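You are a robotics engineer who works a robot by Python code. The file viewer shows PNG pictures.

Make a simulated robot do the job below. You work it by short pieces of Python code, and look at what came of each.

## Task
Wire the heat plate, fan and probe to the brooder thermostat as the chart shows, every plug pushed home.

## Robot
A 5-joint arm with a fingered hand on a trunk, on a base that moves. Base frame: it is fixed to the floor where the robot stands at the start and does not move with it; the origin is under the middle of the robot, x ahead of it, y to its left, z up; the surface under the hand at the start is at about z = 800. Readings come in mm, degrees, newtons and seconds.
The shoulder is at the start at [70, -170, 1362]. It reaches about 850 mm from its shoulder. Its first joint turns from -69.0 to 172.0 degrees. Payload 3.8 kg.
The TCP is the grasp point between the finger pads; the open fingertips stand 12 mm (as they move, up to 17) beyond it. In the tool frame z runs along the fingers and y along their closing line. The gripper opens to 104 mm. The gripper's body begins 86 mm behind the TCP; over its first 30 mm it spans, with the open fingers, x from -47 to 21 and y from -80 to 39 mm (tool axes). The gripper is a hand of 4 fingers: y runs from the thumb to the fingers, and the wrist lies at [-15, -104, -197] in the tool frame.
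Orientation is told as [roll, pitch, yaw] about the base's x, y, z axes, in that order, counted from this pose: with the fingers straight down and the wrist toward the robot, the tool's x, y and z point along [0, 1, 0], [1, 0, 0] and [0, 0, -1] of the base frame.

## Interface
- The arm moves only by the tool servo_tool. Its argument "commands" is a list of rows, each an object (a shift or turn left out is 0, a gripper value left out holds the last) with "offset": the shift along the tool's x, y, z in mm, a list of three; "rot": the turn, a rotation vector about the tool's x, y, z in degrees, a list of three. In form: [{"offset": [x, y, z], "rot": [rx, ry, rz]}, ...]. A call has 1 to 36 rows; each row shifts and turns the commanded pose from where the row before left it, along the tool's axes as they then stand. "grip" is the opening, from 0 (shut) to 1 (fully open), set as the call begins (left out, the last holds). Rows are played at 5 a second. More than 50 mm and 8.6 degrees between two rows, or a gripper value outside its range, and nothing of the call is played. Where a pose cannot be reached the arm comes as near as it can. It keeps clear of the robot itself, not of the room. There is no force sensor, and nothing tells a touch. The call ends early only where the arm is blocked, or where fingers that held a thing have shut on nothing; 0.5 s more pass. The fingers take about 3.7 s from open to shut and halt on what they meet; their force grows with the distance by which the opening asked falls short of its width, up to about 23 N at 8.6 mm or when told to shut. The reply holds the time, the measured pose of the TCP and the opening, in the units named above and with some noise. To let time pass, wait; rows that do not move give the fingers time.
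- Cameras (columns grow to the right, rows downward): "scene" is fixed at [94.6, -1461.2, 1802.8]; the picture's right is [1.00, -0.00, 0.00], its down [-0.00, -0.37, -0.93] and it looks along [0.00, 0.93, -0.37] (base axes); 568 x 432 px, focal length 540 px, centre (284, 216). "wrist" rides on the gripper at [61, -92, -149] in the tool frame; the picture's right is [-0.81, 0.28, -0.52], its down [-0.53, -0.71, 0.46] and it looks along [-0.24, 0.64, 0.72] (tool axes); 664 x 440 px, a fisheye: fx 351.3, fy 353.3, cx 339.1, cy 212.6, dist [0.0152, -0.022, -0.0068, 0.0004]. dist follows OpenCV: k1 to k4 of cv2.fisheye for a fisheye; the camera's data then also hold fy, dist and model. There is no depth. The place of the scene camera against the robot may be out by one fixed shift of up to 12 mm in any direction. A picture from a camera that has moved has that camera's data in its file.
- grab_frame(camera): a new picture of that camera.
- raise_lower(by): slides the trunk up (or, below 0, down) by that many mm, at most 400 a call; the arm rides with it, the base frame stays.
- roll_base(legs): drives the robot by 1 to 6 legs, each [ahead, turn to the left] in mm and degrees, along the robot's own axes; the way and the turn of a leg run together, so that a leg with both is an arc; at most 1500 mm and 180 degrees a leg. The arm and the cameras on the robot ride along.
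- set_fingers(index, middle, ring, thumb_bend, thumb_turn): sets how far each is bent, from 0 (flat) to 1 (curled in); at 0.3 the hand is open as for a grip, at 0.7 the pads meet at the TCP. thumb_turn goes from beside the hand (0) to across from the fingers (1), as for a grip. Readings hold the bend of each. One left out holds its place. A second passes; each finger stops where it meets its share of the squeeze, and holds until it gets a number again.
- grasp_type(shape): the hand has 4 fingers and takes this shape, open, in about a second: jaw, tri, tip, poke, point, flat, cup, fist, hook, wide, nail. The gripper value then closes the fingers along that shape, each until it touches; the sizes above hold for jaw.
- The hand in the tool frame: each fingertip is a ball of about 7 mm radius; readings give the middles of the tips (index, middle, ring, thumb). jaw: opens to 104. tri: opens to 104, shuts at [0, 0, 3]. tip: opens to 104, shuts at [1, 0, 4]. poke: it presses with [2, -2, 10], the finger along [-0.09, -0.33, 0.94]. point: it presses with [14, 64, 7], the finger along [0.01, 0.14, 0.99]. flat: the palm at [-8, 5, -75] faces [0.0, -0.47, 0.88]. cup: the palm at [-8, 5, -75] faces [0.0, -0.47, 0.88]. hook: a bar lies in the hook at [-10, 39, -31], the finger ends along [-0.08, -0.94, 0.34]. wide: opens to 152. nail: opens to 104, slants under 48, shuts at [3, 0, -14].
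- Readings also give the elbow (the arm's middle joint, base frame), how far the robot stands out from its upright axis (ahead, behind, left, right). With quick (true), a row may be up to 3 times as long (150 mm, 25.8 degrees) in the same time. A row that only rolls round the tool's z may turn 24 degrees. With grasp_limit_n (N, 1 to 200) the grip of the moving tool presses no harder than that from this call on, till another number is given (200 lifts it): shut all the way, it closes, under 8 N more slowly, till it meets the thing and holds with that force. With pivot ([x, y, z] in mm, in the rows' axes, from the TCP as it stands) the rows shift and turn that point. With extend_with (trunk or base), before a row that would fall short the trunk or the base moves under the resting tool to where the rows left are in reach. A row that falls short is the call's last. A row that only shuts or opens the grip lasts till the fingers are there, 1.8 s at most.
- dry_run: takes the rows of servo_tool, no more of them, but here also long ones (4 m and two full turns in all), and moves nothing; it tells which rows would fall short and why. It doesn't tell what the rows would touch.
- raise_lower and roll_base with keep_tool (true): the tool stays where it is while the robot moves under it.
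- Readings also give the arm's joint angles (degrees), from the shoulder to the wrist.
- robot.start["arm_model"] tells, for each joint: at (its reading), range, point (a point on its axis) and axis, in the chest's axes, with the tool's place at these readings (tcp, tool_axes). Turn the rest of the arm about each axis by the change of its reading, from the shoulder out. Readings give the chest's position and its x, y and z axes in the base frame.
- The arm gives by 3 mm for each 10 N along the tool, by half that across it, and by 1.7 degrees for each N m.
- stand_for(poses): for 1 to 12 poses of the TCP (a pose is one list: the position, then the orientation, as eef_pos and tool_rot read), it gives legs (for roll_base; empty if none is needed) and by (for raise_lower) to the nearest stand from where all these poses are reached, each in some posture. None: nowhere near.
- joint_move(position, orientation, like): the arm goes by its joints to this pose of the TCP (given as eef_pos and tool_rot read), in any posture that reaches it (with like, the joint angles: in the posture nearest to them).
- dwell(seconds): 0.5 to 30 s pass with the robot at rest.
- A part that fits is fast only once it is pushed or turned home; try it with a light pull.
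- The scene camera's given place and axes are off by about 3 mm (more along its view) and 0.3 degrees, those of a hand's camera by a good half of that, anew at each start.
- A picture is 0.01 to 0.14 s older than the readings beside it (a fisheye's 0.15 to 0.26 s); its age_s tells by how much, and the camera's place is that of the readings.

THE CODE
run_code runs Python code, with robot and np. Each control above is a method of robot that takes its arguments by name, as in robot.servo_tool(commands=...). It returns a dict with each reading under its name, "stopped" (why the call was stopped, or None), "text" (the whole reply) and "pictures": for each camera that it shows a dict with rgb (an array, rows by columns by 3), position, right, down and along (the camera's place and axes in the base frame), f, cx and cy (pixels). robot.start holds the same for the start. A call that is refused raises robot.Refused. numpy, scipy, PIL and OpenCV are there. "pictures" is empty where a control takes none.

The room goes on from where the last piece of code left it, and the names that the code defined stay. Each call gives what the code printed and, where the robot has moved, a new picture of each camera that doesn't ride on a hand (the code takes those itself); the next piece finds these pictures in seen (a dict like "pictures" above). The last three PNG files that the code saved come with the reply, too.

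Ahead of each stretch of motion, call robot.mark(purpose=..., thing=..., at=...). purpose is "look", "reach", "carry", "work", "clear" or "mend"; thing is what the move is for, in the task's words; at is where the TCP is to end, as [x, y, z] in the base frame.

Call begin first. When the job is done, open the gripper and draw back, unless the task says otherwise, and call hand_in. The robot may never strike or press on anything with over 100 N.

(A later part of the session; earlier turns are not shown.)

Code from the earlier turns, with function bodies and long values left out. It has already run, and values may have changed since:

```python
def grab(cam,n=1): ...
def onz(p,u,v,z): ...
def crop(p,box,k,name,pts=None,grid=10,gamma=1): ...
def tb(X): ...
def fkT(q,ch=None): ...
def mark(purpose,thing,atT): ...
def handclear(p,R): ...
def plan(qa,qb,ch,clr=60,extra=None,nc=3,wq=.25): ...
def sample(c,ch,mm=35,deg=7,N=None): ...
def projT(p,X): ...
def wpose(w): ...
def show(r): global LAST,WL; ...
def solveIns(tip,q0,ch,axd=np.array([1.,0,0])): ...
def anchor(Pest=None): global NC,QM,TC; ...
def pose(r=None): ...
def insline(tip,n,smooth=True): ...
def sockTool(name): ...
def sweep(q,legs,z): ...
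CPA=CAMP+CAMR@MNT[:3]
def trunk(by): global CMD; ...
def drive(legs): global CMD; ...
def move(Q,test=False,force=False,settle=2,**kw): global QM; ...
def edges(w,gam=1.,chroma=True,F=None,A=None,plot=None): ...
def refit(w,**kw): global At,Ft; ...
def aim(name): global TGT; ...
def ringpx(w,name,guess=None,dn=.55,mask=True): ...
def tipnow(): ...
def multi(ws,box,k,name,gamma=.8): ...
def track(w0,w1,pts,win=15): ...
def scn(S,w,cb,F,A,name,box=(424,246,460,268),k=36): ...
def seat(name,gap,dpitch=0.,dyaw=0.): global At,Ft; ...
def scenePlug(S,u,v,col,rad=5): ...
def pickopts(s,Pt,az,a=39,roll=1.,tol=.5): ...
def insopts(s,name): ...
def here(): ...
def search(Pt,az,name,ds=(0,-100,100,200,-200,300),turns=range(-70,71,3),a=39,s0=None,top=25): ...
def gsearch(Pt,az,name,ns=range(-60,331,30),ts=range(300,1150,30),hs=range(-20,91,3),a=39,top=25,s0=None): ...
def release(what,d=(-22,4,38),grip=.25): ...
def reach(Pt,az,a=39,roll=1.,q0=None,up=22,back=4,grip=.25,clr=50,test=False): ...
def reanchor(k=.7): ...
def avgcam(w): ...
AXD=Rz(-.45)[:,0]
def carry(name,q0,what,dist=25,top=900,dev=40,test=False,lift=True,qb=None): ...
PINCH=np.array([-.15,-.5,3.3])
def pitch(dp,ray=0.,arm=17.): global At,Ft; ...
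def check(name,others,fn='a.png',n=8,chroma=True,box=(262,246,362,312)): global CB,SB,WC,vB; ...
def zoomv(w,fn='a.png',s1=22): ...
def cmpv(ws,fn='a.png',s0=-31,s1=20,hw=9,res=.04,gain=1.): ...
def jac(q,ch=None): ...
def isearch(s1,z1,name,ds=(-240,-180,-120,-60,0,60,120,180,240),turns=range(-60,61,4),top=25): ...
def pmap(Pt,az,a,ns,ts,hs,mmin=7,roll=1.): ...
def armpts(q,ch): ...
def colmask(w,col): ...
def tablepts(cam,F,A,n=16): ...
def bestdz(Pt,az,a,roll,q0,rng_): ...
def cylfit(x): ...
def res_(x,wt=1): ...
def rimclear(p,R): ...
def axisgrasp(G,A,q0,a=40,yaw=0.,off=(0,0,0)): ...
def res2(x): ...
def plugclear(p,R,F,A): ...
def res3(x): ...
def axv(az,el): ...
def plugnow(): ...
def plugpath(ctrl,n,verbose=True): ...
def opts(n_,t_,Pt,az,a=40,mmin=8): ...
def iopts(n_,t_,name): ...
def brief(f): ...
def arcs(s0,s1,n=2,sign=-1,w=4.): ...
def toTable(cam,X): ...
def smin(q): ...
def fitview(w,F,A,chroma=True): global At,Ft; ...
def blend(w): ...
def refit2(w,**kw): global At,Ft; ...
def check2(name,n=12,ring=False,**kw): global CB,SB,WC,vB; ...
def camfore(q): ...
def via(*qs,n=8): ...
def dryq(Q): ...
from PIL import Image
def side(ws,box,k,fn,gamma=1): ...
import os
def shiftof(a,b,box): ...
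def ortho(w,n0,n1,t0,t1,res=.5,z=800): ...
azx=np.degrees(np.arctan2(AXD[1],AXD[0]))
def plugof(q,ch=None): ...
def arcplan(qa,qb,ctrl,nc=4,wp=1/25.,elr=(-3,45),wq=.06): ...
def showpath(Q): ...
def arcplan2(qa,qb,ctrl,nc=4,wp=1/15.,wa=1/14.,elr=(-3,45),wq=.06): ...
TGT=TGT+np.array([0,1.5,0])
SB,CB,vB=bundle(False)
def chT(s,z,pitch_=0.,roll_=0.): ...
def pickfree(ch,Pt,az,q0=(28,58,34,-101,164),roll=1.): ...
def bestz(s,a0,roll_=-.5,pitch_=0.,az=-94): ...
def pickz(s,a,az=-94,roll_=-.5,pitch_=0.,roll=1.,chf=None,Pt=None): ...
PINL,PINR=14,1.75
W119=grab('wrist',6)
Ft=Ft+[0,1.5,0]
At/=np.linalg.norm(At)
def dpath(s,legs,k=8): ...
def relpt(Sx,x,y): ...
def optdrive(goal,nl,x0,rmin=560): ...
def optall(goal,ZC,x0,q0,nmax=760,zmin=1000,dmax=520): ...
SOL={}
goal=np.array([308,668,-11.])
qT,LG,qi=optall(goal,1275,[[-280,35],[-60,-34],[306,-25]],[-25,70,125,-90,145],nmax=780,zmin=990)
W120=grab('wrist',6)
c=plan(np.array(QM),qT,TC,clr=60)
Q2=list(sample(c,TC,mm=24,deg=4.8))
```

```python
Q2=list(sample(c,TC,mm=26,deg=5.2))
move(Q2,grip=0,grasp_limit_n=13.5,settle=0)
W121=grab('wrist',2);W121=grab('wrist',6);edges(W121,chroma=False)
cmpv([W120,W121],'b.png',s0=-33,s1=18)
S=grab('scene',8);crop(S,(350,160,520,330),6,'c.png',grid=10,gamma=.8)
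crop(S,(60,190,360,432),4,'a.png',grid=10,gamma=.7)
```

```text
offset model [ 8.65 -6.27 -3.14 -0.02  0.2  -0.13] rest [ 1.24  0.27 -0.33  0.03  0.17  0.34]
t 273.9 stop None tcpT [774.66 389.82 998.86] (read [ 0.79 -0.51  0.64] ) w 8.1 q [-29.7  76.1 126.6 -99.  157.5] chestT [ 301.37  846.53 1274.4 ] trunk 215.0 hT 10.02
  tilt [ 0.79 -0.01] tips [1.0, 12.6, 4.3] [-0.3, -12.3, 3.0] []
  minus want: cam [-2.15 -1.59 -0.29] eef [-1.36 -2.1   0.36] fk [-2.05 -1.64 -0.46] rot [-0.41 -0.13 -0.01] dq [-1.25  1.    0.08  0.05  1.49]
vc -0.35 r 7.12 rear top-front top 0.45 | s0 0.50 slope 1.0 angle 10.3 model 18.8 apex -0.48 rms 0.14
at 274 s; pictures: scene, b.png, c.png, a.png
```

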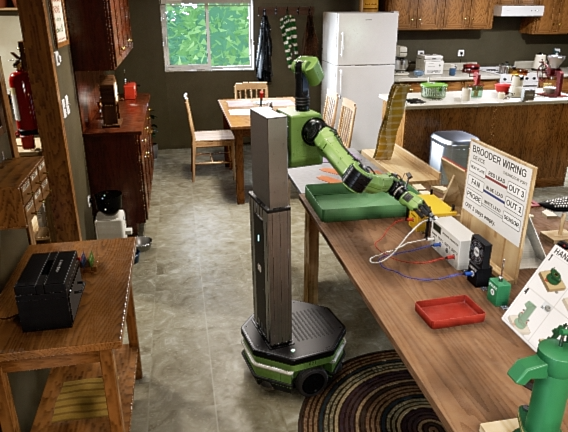

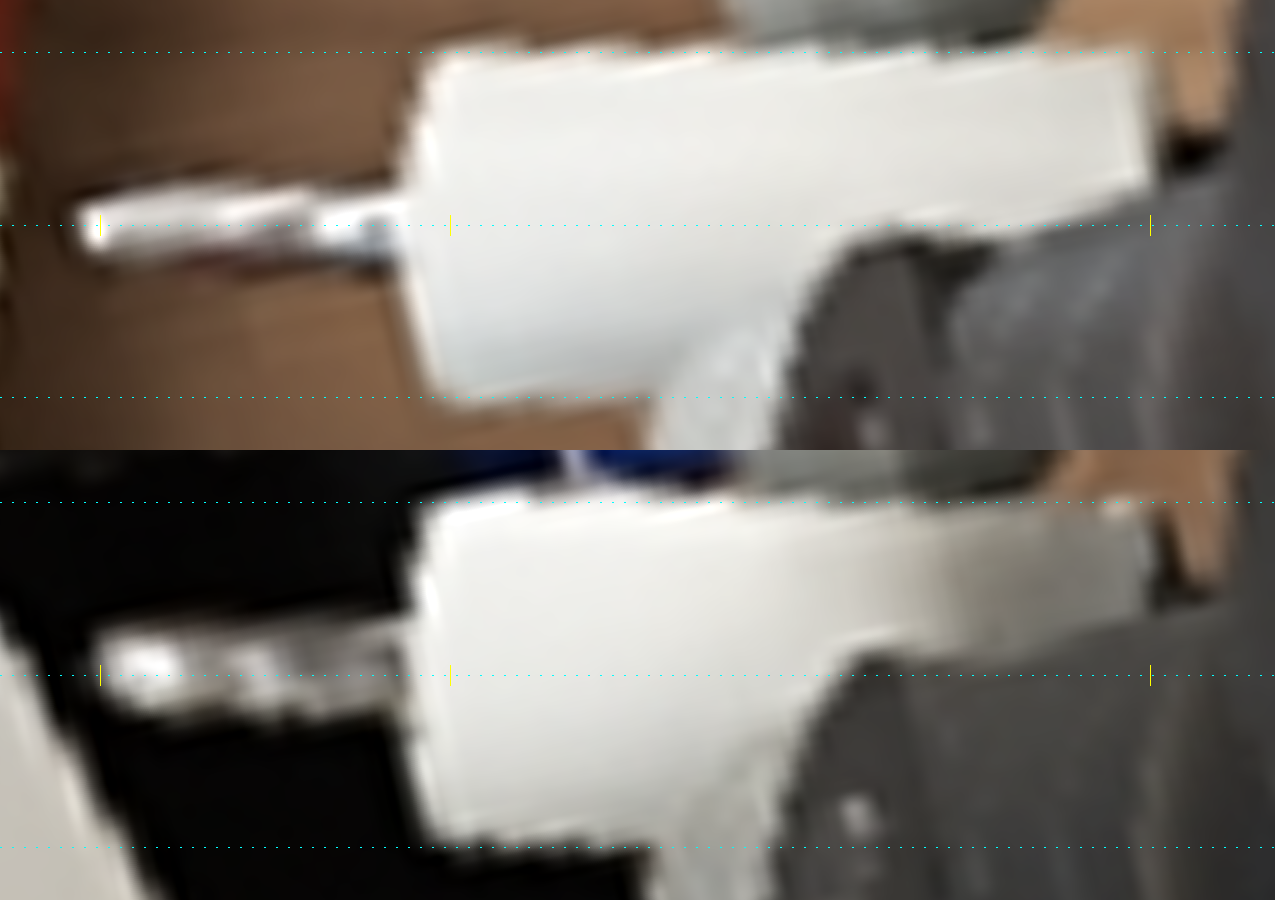

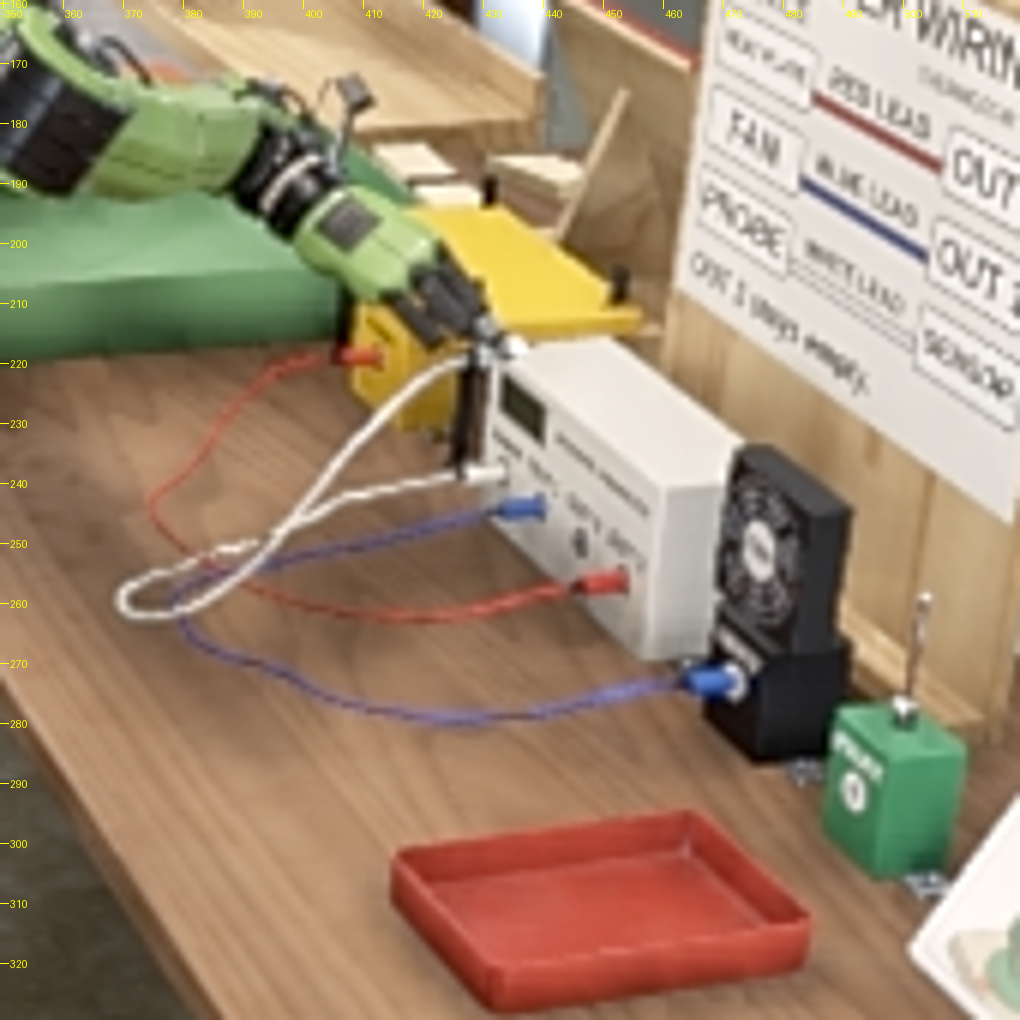

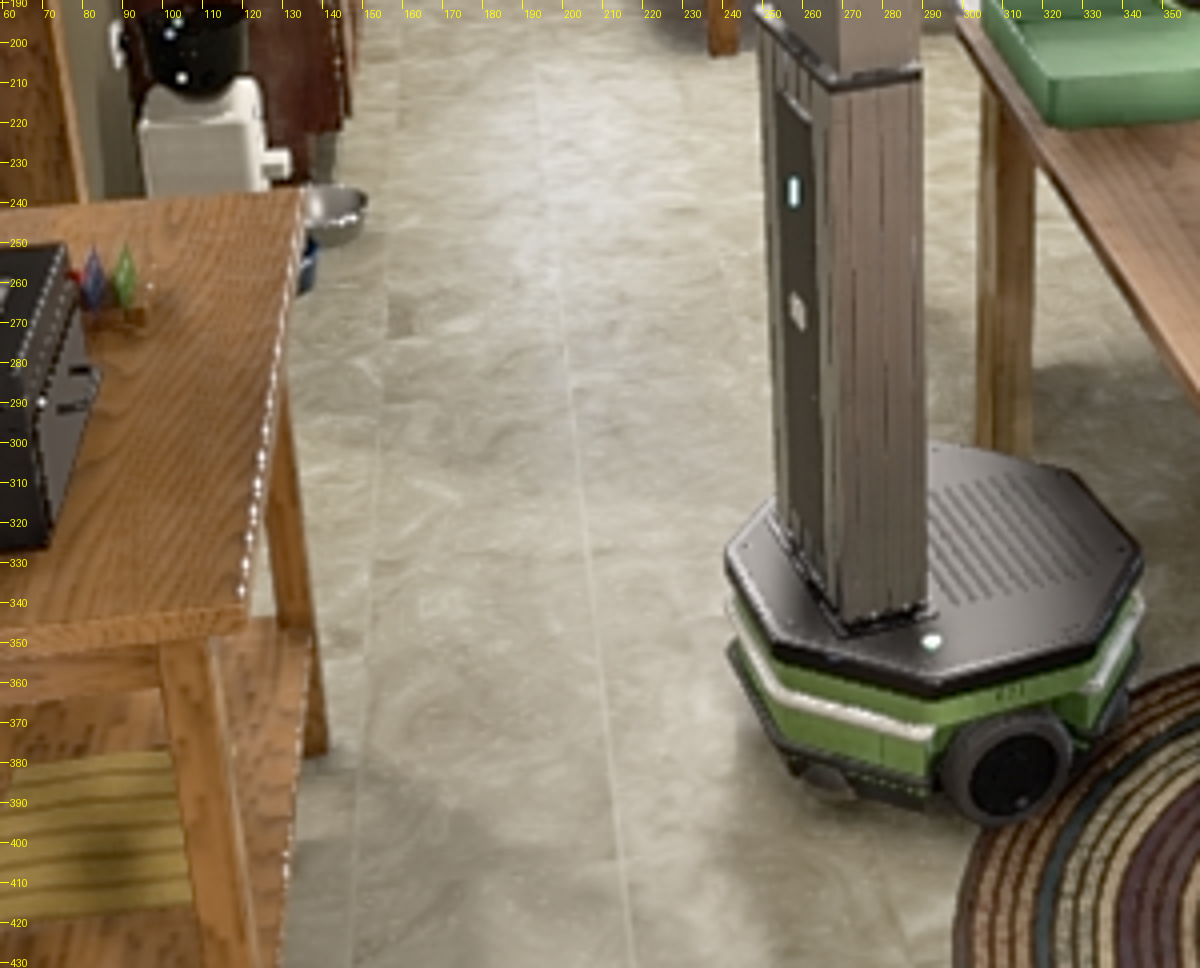

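```python
leg=tb(onz(S,141.5,378,0));print('leg',leg)
for z in (700,750,800,850,900): print(z,tb(onz(S,135,237,z)).round(),tb(onz(S,120,341,z)).round())
s0=here();print(s0)
Sx=dpath(s0,LG,10)
print(np.linalg.norm(Sx[:,:2]-leg[:2],axis=1).min(),Sx[:,0].min())
print(LAST['stands out'])
print([tb(onz(S,u,v,z)).round().tolist() for u,v,z in [(240,328,280),(344,328,280),(291,362,280),(253,350,280),(330,351,280)]])
```

```text
leg [-464.32  913.76    0.  ]
700 [-438. 1119.  700.] [-442.  214.  700.]
750 [-427. 1003.  750.] [-431.  139.  750.]
800 [-416.  886.  800.] [-420.   63.  800.]
850 [-405.  769.  850.] [-408.  -12.  850.]
900 [-394.  653.  900.] [-397.  -88.  900.]
[318.71 848.25  10.02]
512.9994869499894 -12.5543431165686
[387.0, 275.0, 309.0, 574.0]
[[44.0, 844.0, 280.0], [553.0, 741.0, 280.0], [236.0, 527.0, 280.0], [81.0, 650.0, 280.0], [432.0, 571.0, 280.0]]
at 274 s; pictures: none, as the robot has not moved
```

```python
drive(LG)
print(here())
W122=grab('wrist',3);W122=grab('wrist',6);edges(W122,chroma=False)
cmpv([W121,W122],'b.png',s0=-33,s1=18)
S=grab('scene',8);crop(S,(330,170,520,340),6,'c.png',grid=10,gamma=.8)
Image.fromarray(W122['rgb']).resize((1328,880),Image.LANCZOS).save('a.png');print(LAST['fingertips'])
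```

```text
t 280.1 stop None tcpT [578.14  83.67 999.13] (read [ 0.24  0.67 -0.23] ) w 9.4 q [-29.6  76.  126.6 -99.2 157.4] chestT [ 296.04  677.45 1274.2 ] trunk 215.0 hT -10.54
  base [ 313.66  672.68 1271.72] tilt [0.84 0.01]
[313.66 672.68 -10.54]
vc -0.65 r 6.88 rear top-front top 0.39 | s0 0.06 slope 1.1 angle 18.0 model 18.8 apex -0.03 rms 0.19
[[2.7, 11.7, 3.9], [-7.9, -1.4, -58.6], [-25.7, -4.5, -65.1], [-0.3, -12.3, 3.0]]
at 281 s; pictures: scene, b.png, c.png, a.png
```

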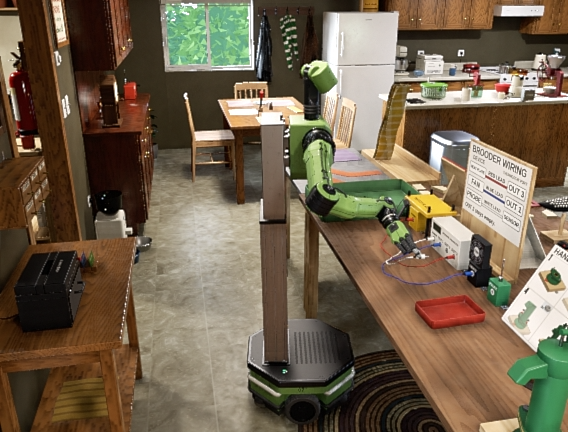

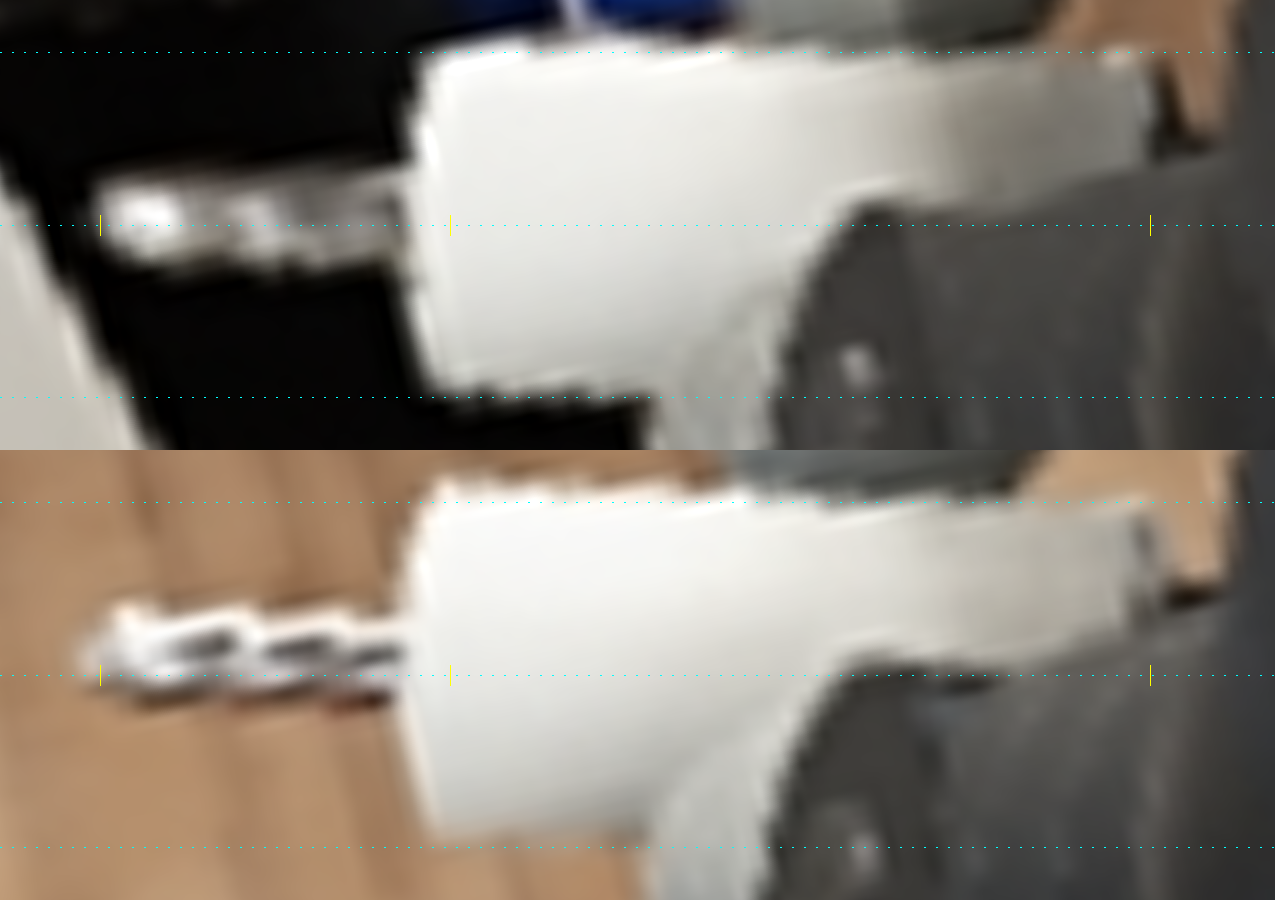

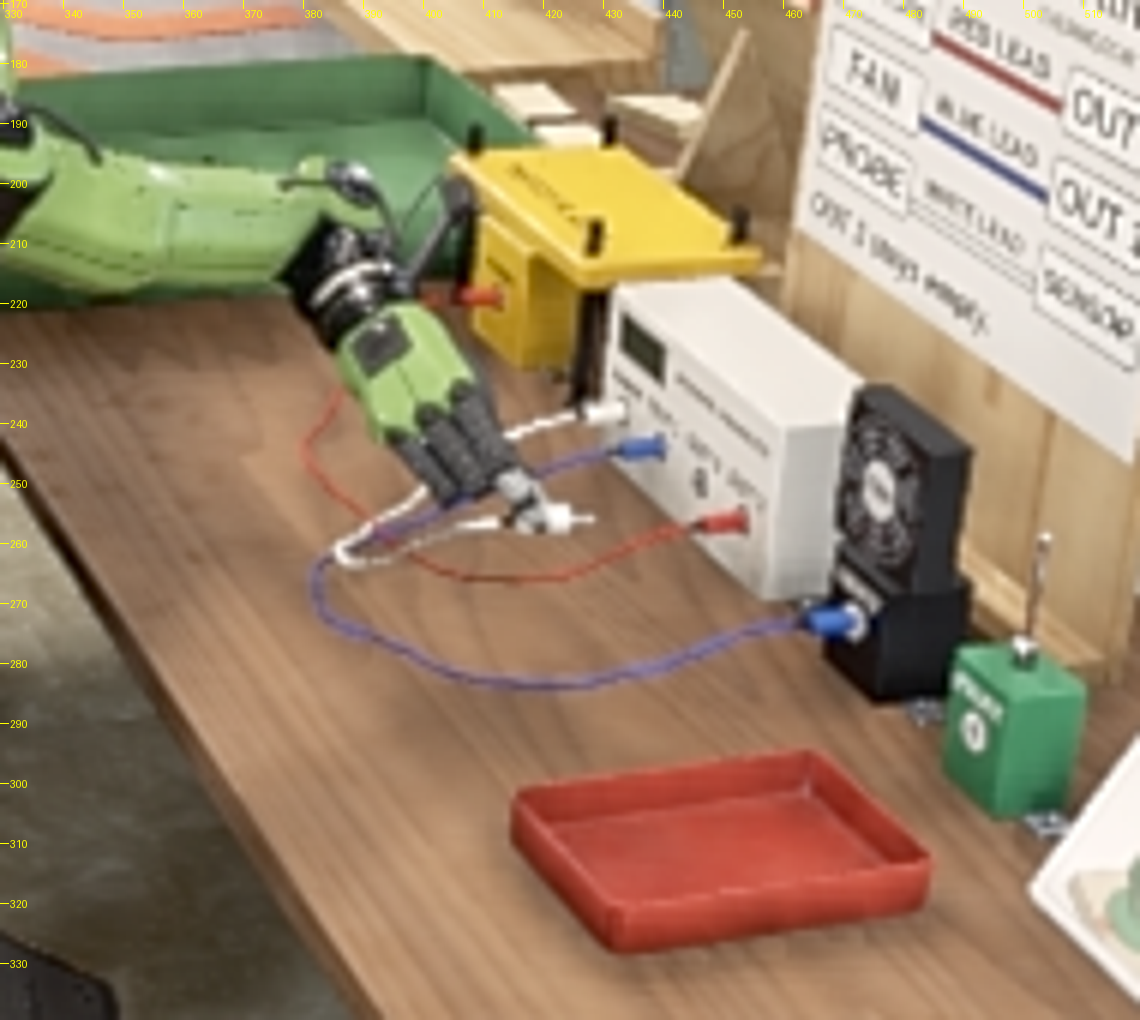

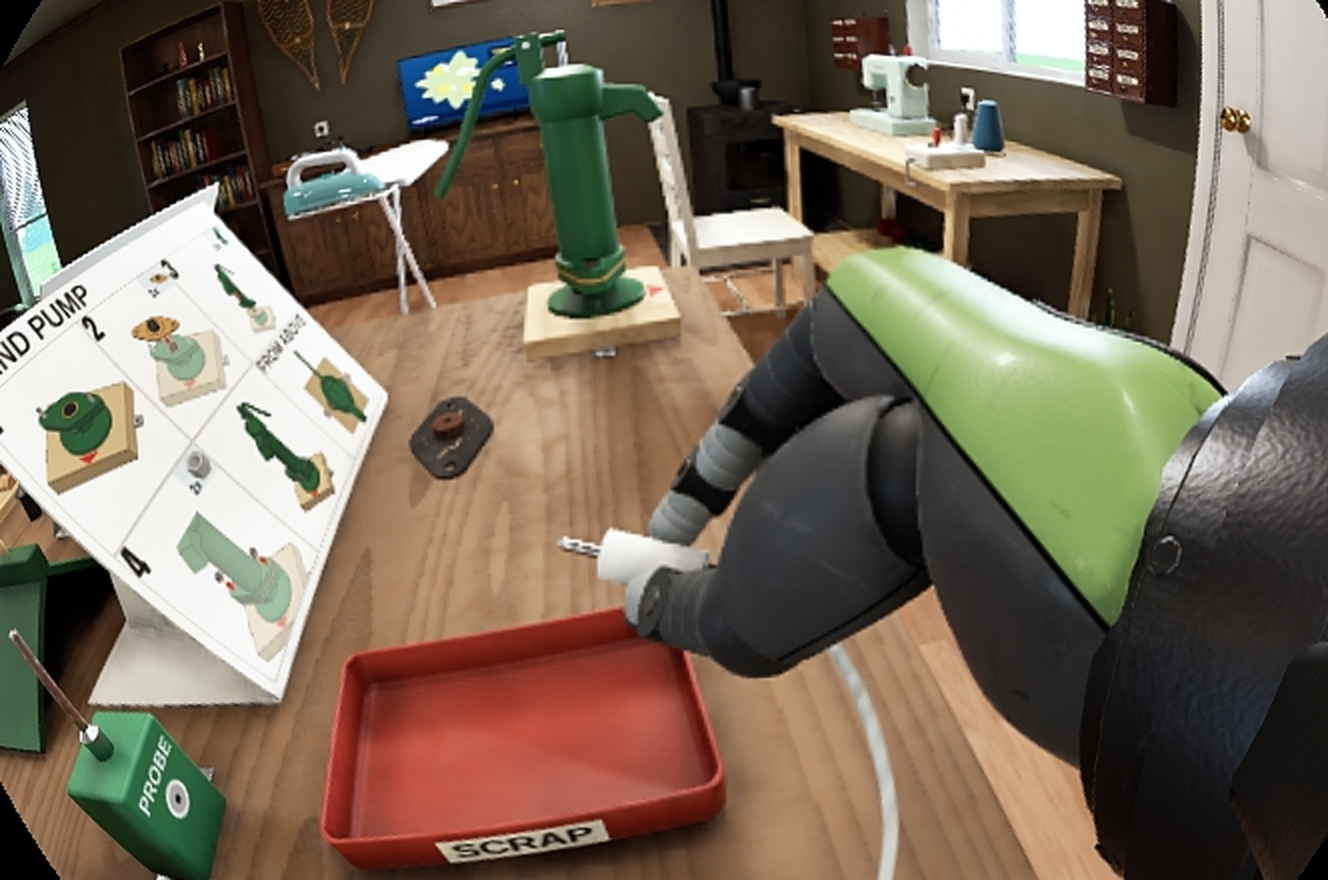

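```python
W122=grab('wrist',8);refit(W122,chroma=False);refit(W122,chroma=False)
print(Ft,At,Ft+At*((PINCH-Ft)@At),(Ft-PINCH)@At,plugnow())
S=grab('scene',24)
P,R=pose();ims=[]
Fs,As=Ft.copy(),At.copy()
for dp in (0,6):
    Ft,At=Fs.copy(),As.copy();pitch(dp)
    pts=np.array([Ft+At*s for s in (14,7,0,-7,-28,-38,-50,-60)])
    crop(S,(402,248,434,264),38,'t.png',pts=projT(S,P+pts@R.T)+[.5,0],grid=5,gamma=1.2);ims.append(np.array(Image.open('t.png')))
Ft,At=Fs,As;os.remove('t.png')
Image.fromarray(np.vstack(ims)).save('a.png')
```

```text
vc -0.76 r 6.92 rear top-front top 1.13 | s0 -0.13 slope 3.7 angle 17.9 model 18.8 apex -0.23 rms 0.20
vc -0.04 r 6.93 rear top-front top -0.11 | s0 0.21 slope 1.2 angle 16.6 model 18.7 apex -0.03 rms 0.18
[12.89  0.47 16.21] [0.81 0.05 0.59] [-1.75 -0.49  5.48] 18.17022726952892 [581.04  81.53 994.01 -29.05   7.22]
at 285 s; pictures: a.png
```

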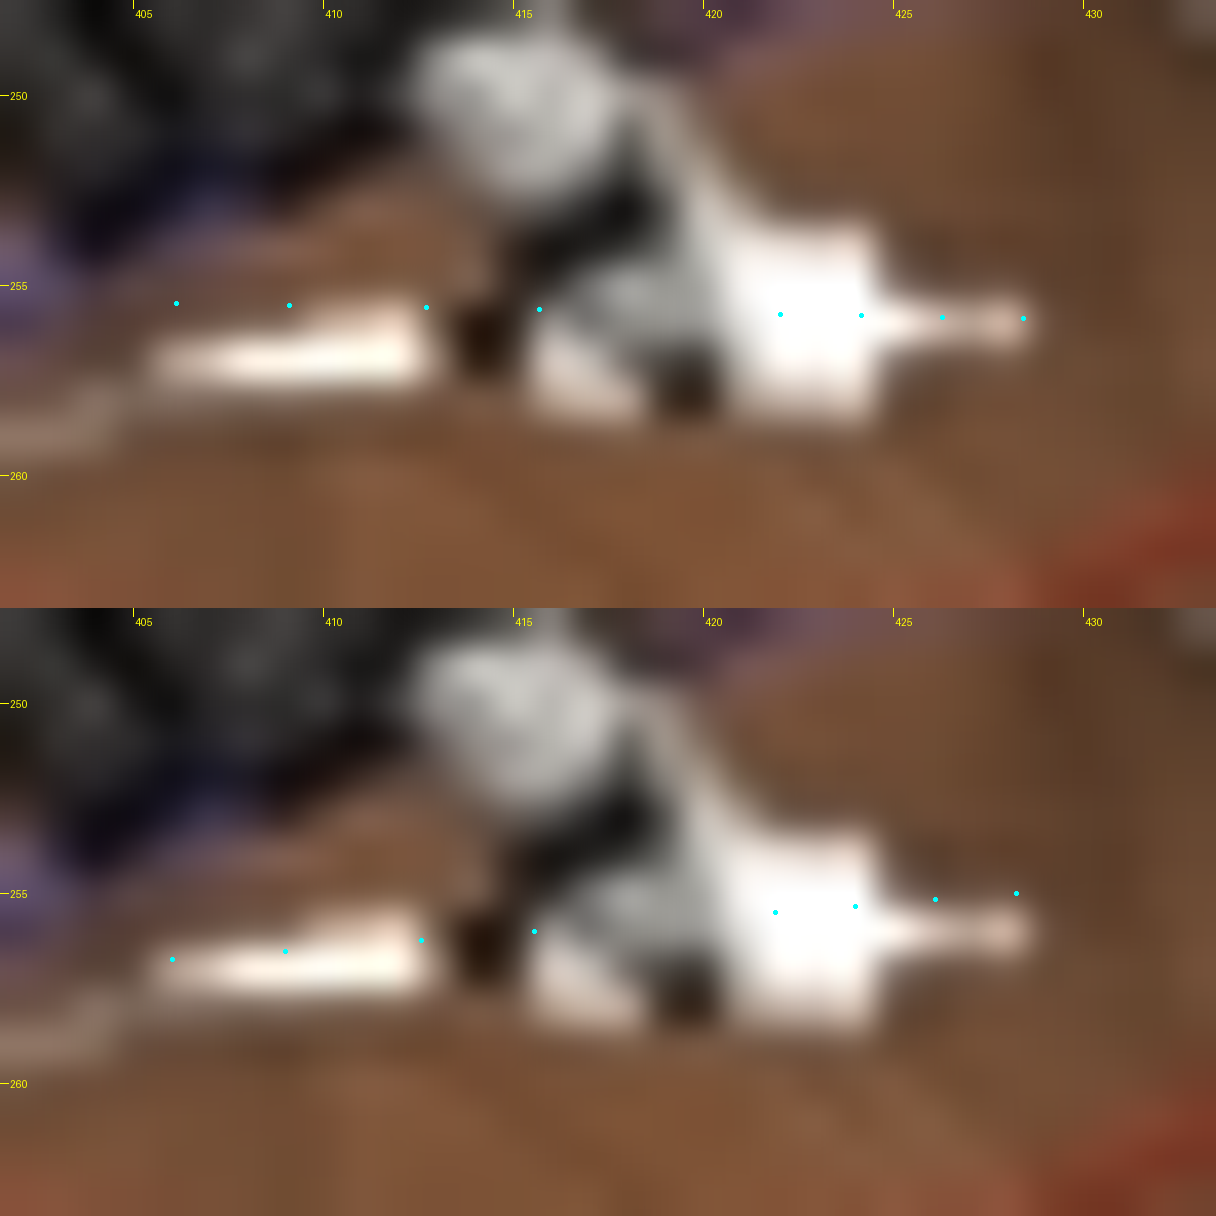

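```python
pitch(2.8)
end=np.r_[SB['probe']-AXD*(22+PINL+17)+[0,0,2],azx,0]
Q2=plugpath([(680,70,975,-18,4),(755,50,880,-3,0),end],19)
print(dryq(Q2))
for d in (0,14,28):
    q,ro,cs=solveIns(SB['probe']+AXD*d,Q2[-1],TC,AXD);print(d,q,ro,smin(q),handclear(*fkT(q,TC)))
```

```text
[587.  81. 993. -27.   9.] [-28.  75. 126. -98. 155.] 0.0 clear 152.0 elbow z 1182.0 step 6.0 0.9
[598.  79. 990. -25.   8.] [-25.  72. 124. -96. 151.] 0.0 clear 149.0 elbow z 1168.0 step 12.0 1.8
[615.  77. 984. -24.   7.] [-21.  68. 122. -93. 145.] 0.0 clear 144.0 elbow z 1148.0 step 18.0 2.6
[631.  75. 978. -22.   7.] [-17.  65. 119. -89. 139.] 0.0 clear 137.0 elbow z 1128.0 step 18.0 2.5
[647.  72. 970. -20.   6.] [-13.  61. 116. -86. 133.] 0.0 clear 129.0 elbow z 1110.0 step 18.0 2.4
[662.  70. 961. -18.   5.] [-10.  58. 112. -83. 128.] 0.0 clear 120.0 elbow z 1094.0 step 18.0 2.4
[677.  67. 952. -16.   4.] [ -6.  55. 109. -80. 123.] 0.0 clear 111.0 elbow z 1079.0 step 18.0 2.3
[691.  65. 942. -14.   4.] [ -4.  52. 105. -77. 119.] 0.0 clear 101.0 elbow z 1067.0 step 18.0 2.2
[704.  62. 931. -12.   3.] [ -1.  50. 102. -73. 114.] 0.0 clear 90.0 elbow z 1056.0 step 17.0 2.1
[717.  60. 920. -10.   2.] [  2.  47.  98. -70. 110.] 0.0 clear 80.0 elbow z 1047.0 step 17.0 2.0
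[730.  58. 910.  -9.   2.] [  4.  45.  94. -67. 107.] 0.0 clear 69.0 elbow z 1039.0 step 17.0 1.9
[742.  56. 899.  -7.   1.] [  6.  43.  90. -64. 103.] 0.0 clear 58.0 elbow z 1033.0 step 16.0 1.8
[753.  54. 889.  -5.   1.] [  9.  41.  86. -61. 100.] 0.0 clear 48.0 elbow z 1029.0 step 16.0 1.6
[764.  52. 879.  -4.   1.] [ 11.  40.  82. -58.  97.] 0.0 clear 38.0 elbow z 1025.0 step 15.0 1.5
[774.  51. 870.  -3.   0.] [ 13.  38.  78. -56.  94.] 0.0 clear 29.0 elbow z 1023.0 step 14.0 1.3
[784.  49. 861.  -2.   0.] [ 15.  37.  74. -53.  92.] 0.0 clear 21.0 elbow z 1022.0 step 13.0 1.1
[793.  49. 854.  -1.   0.] [ 17.  35.  71. -51.  90.] 0.0 clear 17.0 elbow z 1022.0 step 12.0 0.9
[799.  48. 849.  -1.   0.] [ 19.  35.  68. -49.  89.] 0.0 clear 15.0 elbow z 1022.0 step 7.0 0.5
[802.  48. 847.  -0.   0.] [ 19.  34.  67. -49.  88.] 0.0 clear 13.0 elbow z 1023.0 step 3.0 0.2
('ok', array([ 3.08,  3.76, -3.27]))
0 [ 24.73  32.28  60.45 -47.24  85.52] -1.909287292119338 1.64 [ 21.19  46.91   9.76  56.2   50.45 116.48  61.46]
14 [ 28.32  31.08  55.88 -46.11  83.89] -0.9095042059111642 1.51 [  7.19  32.97  12.68  42.56  38.86 103.08  61.84]
28 [ 32.17  29.94  50.66 -44.66  82.3 ] 0.18307557451547507 1.35 [-6.81 19.1  21.33 29.15 28.74 89.86 50.07]
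at 285 s; pictures: scene
```

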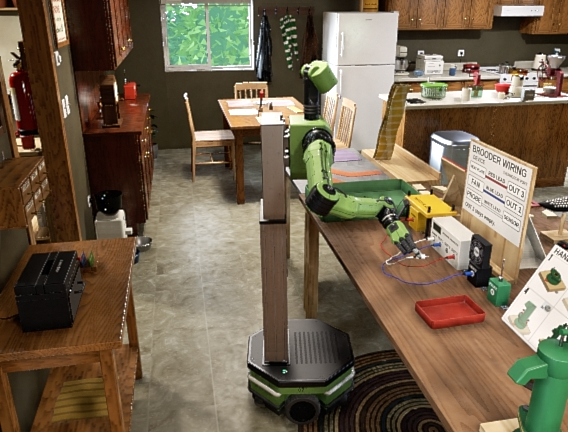

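```python
move(Q2)
W123=grab('wrist',2);W123=grab('wrist',8);edges(W123,chroma=False)
cmpv([W122,W123],'b.png',s0=-33,s1=18)
S=grab('scene',8);crop(S,(350,190,520,340),7,'c.png',grid=10,gamma=.8)
Image.fromarray(W123['rgb']).resize((1328,880),Image.LANCZOS).save('a.png')
```

```text
offset model [ 7.35  5.   -7.08 -0.24  0.   -0.12] rest [ 2.36 -1.6  -0.21  0.17  0.06  0.03]
t 290.4 stop None tcpT [802.6   50.72 851.69] (read [ 0.09  1.15 -0.19] ) w 7.7 q [ 19.5  34.   66.9 -48.7  88.1] chestT [ 296.57  676.02 1274.6 ] trunk 215.0 hT -10.55
  tilt [0.79 0.01] tips [0.9, 11.3, 4.4] [-0.3, -12.3, 3.0] []
  minus want: cam [ 3.45  2.83 -1.3 ] eef [ 3.54  3.98 -1.48] fk [ 2.25  3.2  -1.86] rot [ 0.22 -0.09  0.15] dq [ 0.16 -0.4  -0.21  0.15 -0.14]
vc 0.72 r 6.91 rear top-front top -0.07 | s0 0.10 slope -0.1 angle 16.1 model 15.9 apex 0.12 rms 0.08
at 292 s; pictures: scene, b.png, c.png, a.png
```

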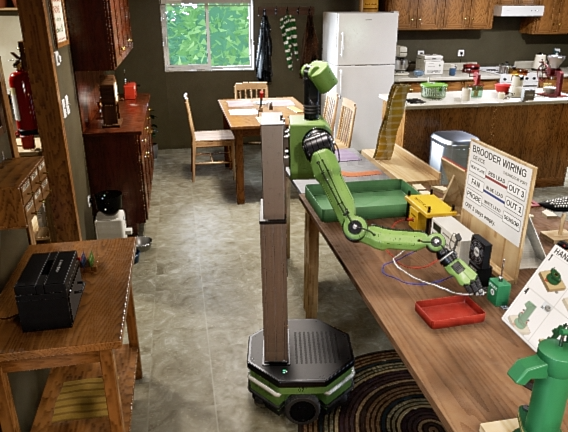

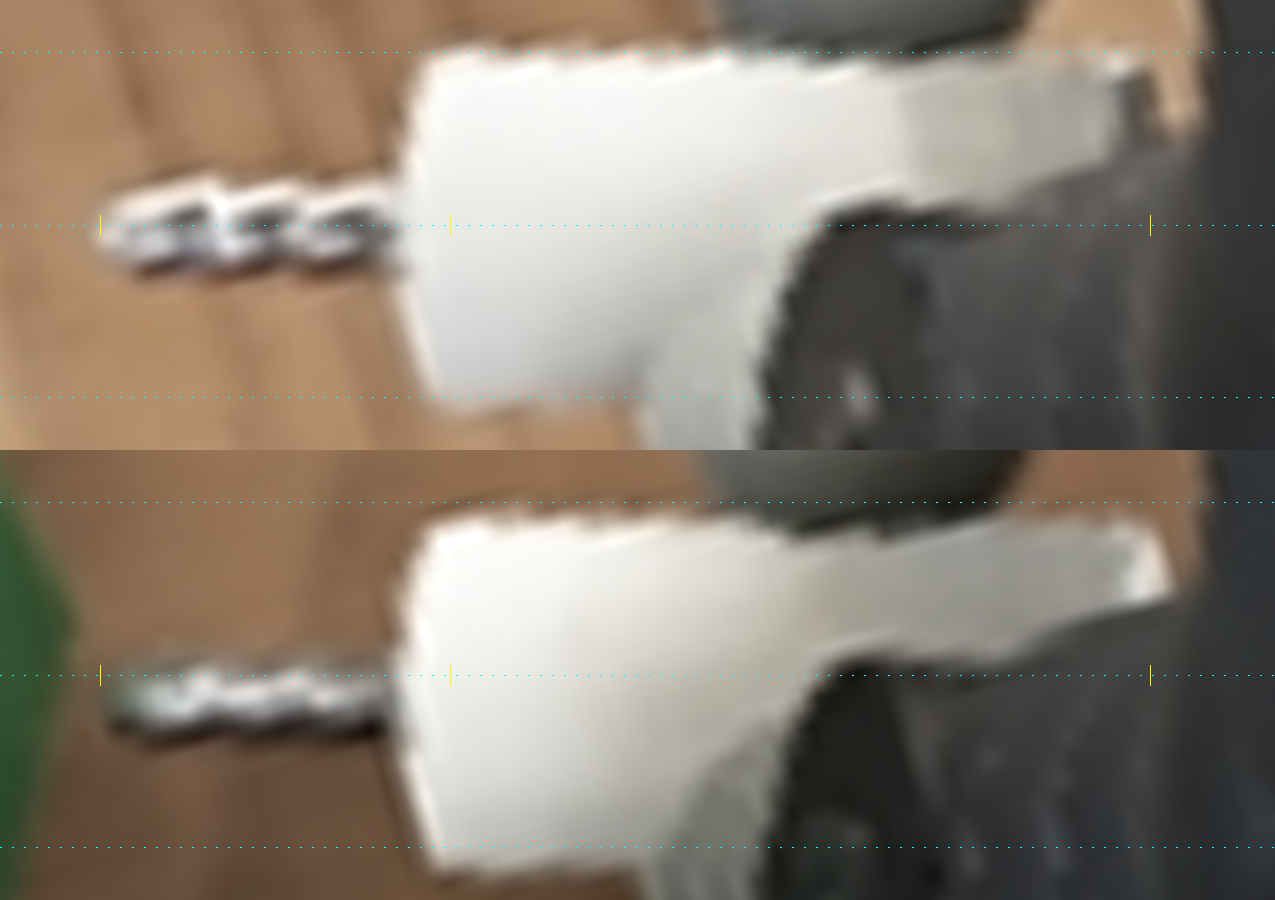

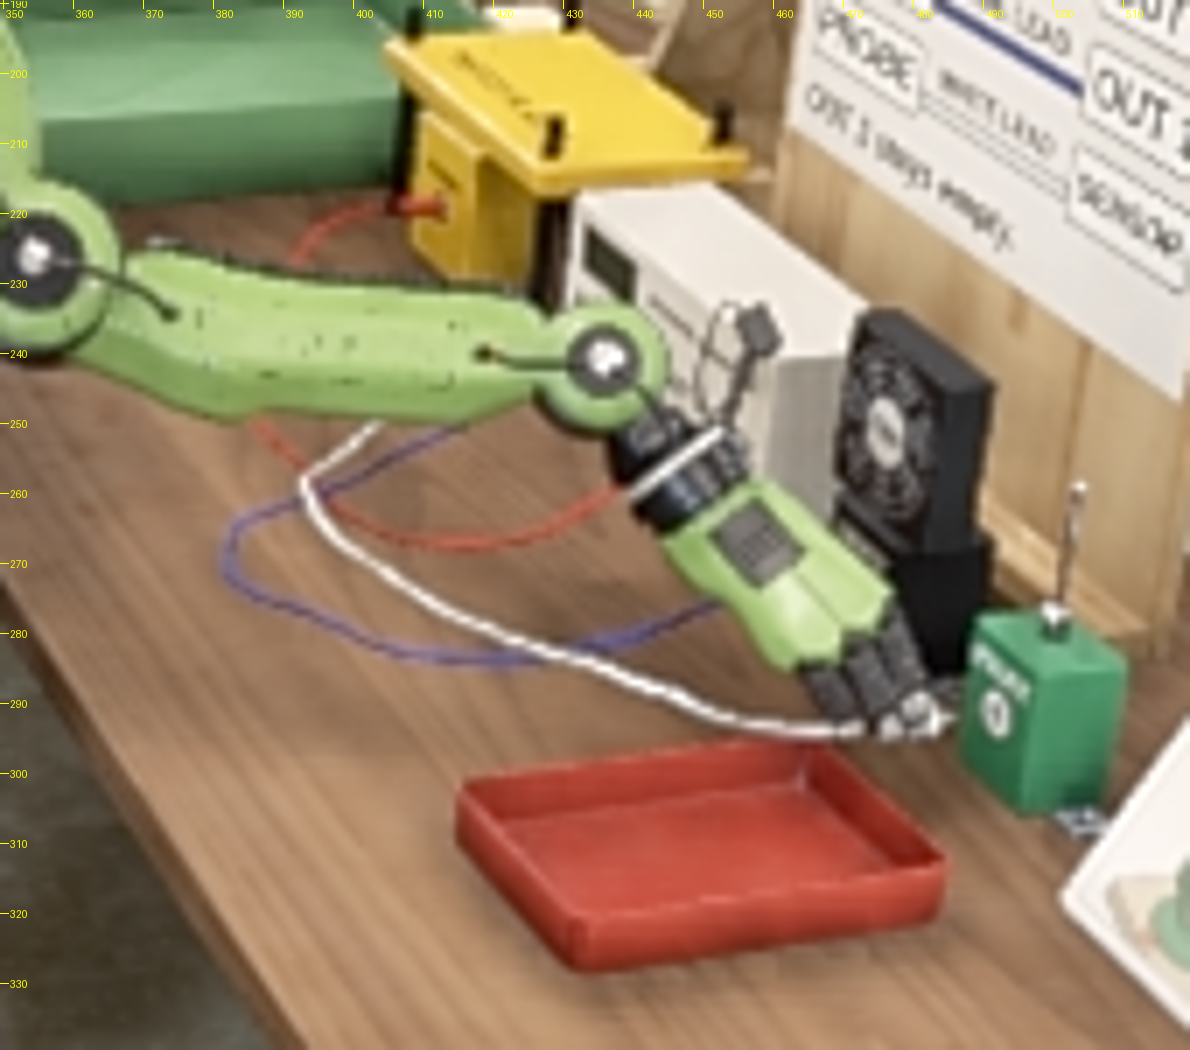

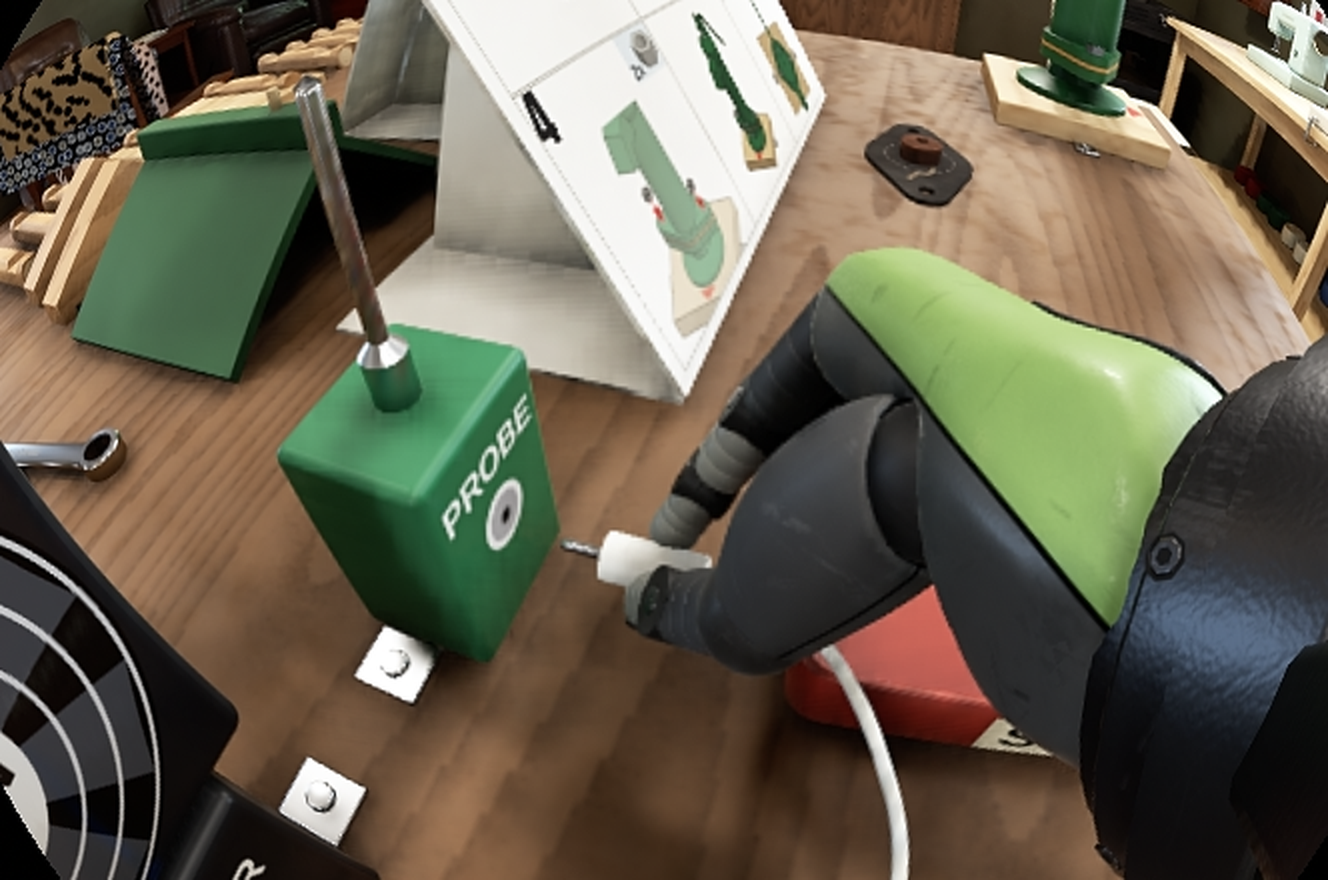

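```python
reanchor(1.)
W123=grab('wrist',10)
for i in range(2): refit(W123,chroma=False)
print(Ft,At,Ft+At*((PINCH-Ft)@At),(Ft-PINCH)@At)
WC=check2('probe');print(SB['probe'])
aim('probe')
def sceneview(name,box=(466,282,498,302),k=36,fn='a.png',o=np.zeros(2),n=24,gamma=1.1):
    global S
    S=grab('scene',n);st=sockTool(name);Rm=wpose(WC)[1]
    pts=projT(S,SB[name]+(np.array([Ft+At*s for s in (PINL,PINL/2,0,-7,-28,-38)])-st)@Rm.T)+o
    th=np.linspace(0,2*np.pi,12,endpoint=False);ring=projT(S,SB[name]+np.c_[0*th+.5,10.3*np.cos(th),10.3*np.sin(th)])+o
    crop(S,box,k,fn,pts=np.vstack([pts,ring,projT(S,SB[name])+o]),grid=5,gamma=gamma);return pts
print(sceneview('probe'),projT(S,SB['probe']))
cmpv([WC],'b.png',s0=-31,s1=42,res=.06)
```

```text
vc 0.53 r 6.89 rear top-front top 0.48 | s0 -0.16 slope 2.1 angle 17.7 model 15.9 apex 0.05 rms 0.07
vc -0.03 r 6.96 rear top-front top 0.04 | s0 -0.16 slope 0.8 angle 17.2 model 15.9 apex -0.01 rms 0.08
[13.03 -0.22 15.71] [0.84 0.05 0.54] [-1.87 -1.15  6.01] 17.804079380006065
{'probe': [252.1, 255.5]}
cost 124.8 z 844.78 slope deg 0.34 mount [-0.94 -0.19  0.45 -0.2  -0.02 -0.08] last cam shift [ 0.16  0.31 -0.05] [0.4  0.37 0.45]
socket minus tip [19.65 -3.64 -0.02] along b -2.47 away from camera 1.92
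[854.64  47.55 845.34]
socket minus tip [19.65 -3.64 -0.02] axis [-0.03 -1.08  0.91]
[[485.26 290.97]
 [483.43 291.17]
 [481.59 291.36]
 [479.76 291.56]
 [474.23 292.16]
 [471.59 292.44]] [490.87 290.93]
at 298 s; pictures: a.png, b.png
```

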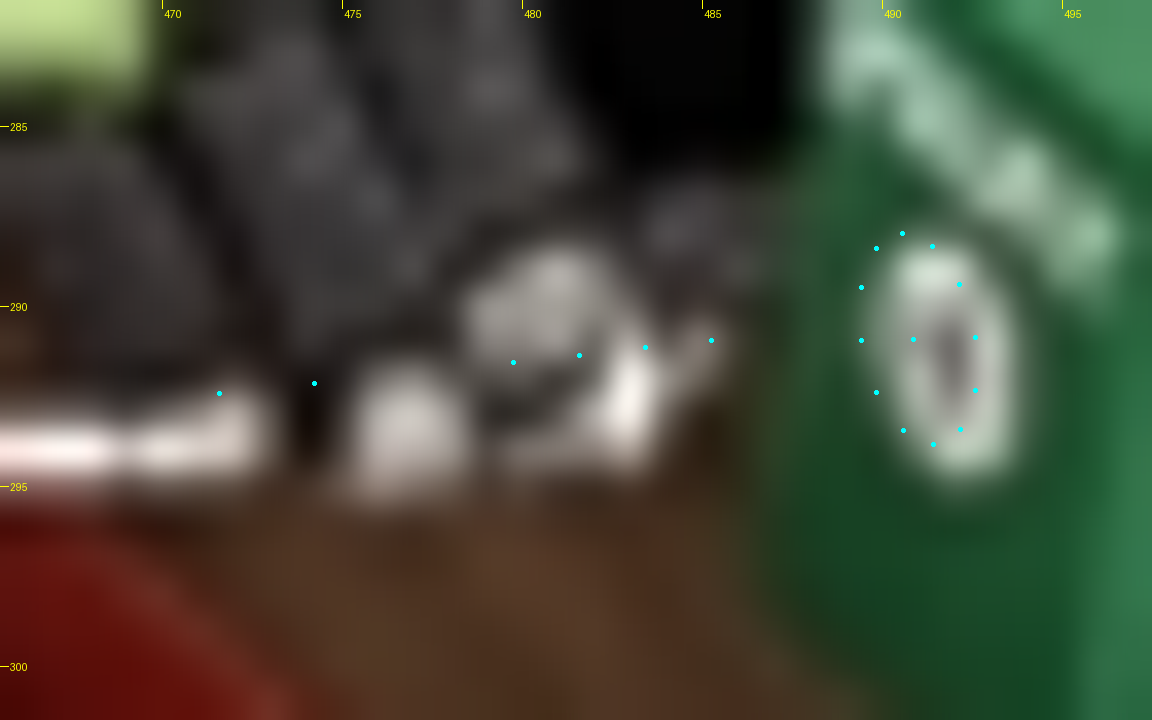

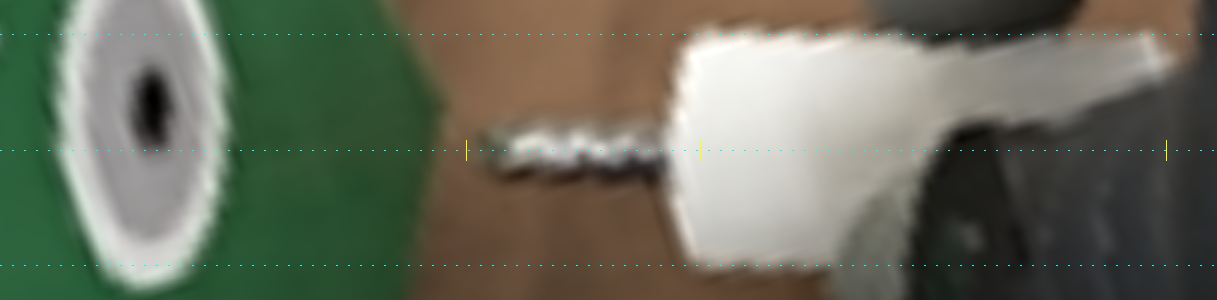

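```python
pitch(.3,.7)
aim('probe')
rayT=wpose(WC)[1]@((Ft-CPA)/np.linalg.norm(Ft-CPA));print(rayT)
TGT=TGT-rayT*.7
mark('carry','white lead plug to the probe',TGT-AXD*(PINL+18))
Q=insline(TGT-AXD*2.2,5)
move(Q)
W124=grab('wrist',2);W124=grab('wrist',8)
for i in range(2): refit(W124,chroma=False)
WC=check2('probe')
print(pose()[0]+pose()[1]@sockTool('probe'),TGT)
print(sceneview('probe',o=np.array([1.08,.45]),box=(468,282,500,302)))
cmpv([W123,WC],'b.png',s0=-31,s1=24,res=.045)
```

```text
socket minus tip [19.49 -3.36  0.41] axis [-0.03 -0.92  1.16]
[ 0.27 -0.51 -0.82]
  offset model [ 3.27  3.52 -2.96 -0.27  0.   -0.21] rest [-3.17 -3.16  1.11 -0.24  0.09 -0.17]
t 299.2 stop None tcpT [817.94  48.23 851.92] (read [ 0.49 -0.25  1.18] ) w 8.0 q [ 23.8  32.7  62.1 -47.8  84.2] chestT [ 296.37  676.06 1274.6 ] trunk 215.0 hT -10.55
  tilt [0.8  0.01] tips [0.9, 11.3, 4.4] [0.7, -12.2, 2.2] []
  minus want: cam [-1.92  0.5  -1.32] eef [-1.43  0.25 -0.14] fk [-0.96  1.43 -0.36] rot [-0.1  -0.01  0.1 ] dq [-0.43  0.03  0.58 -0.14  0.21]
vc 0.55 r 7.05 rear top-front top -0.81 | s0 0.14 slope -2.6 angle 17.2 model 15.6 apex 0.34 rms 0.14
vc -0.01 r 7.04 rear top-front top -0.02 | s0 -0.21 slope -0.9 angle 17.3 model 15.7 apex -0.03 rms 0.14
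{'probe': [275.5, 268.5]}
cost 125.5 z 844.76 slope deg 0.35 mount [-0.97 -0.21  0.51 -0.2  -0.01 -0.08] last cam shift [ 0.37 -0.68  0.23] [0.36 0.36 0.46]
socket minus tip [ 2.61 -1.09 -0.  ] along b -1.01 away from camera 0.57
[856.38  48.05 845.83] [855.66  47.99 846.53]
[[491.1  291.29]
 [489.34 291.48]
 [487.57 291.67]
 [485.81 291.85]
 [480.49 292.42]
 [477.95 292.69]]
at 299 s; pictures: scene, a.png, b.png
```

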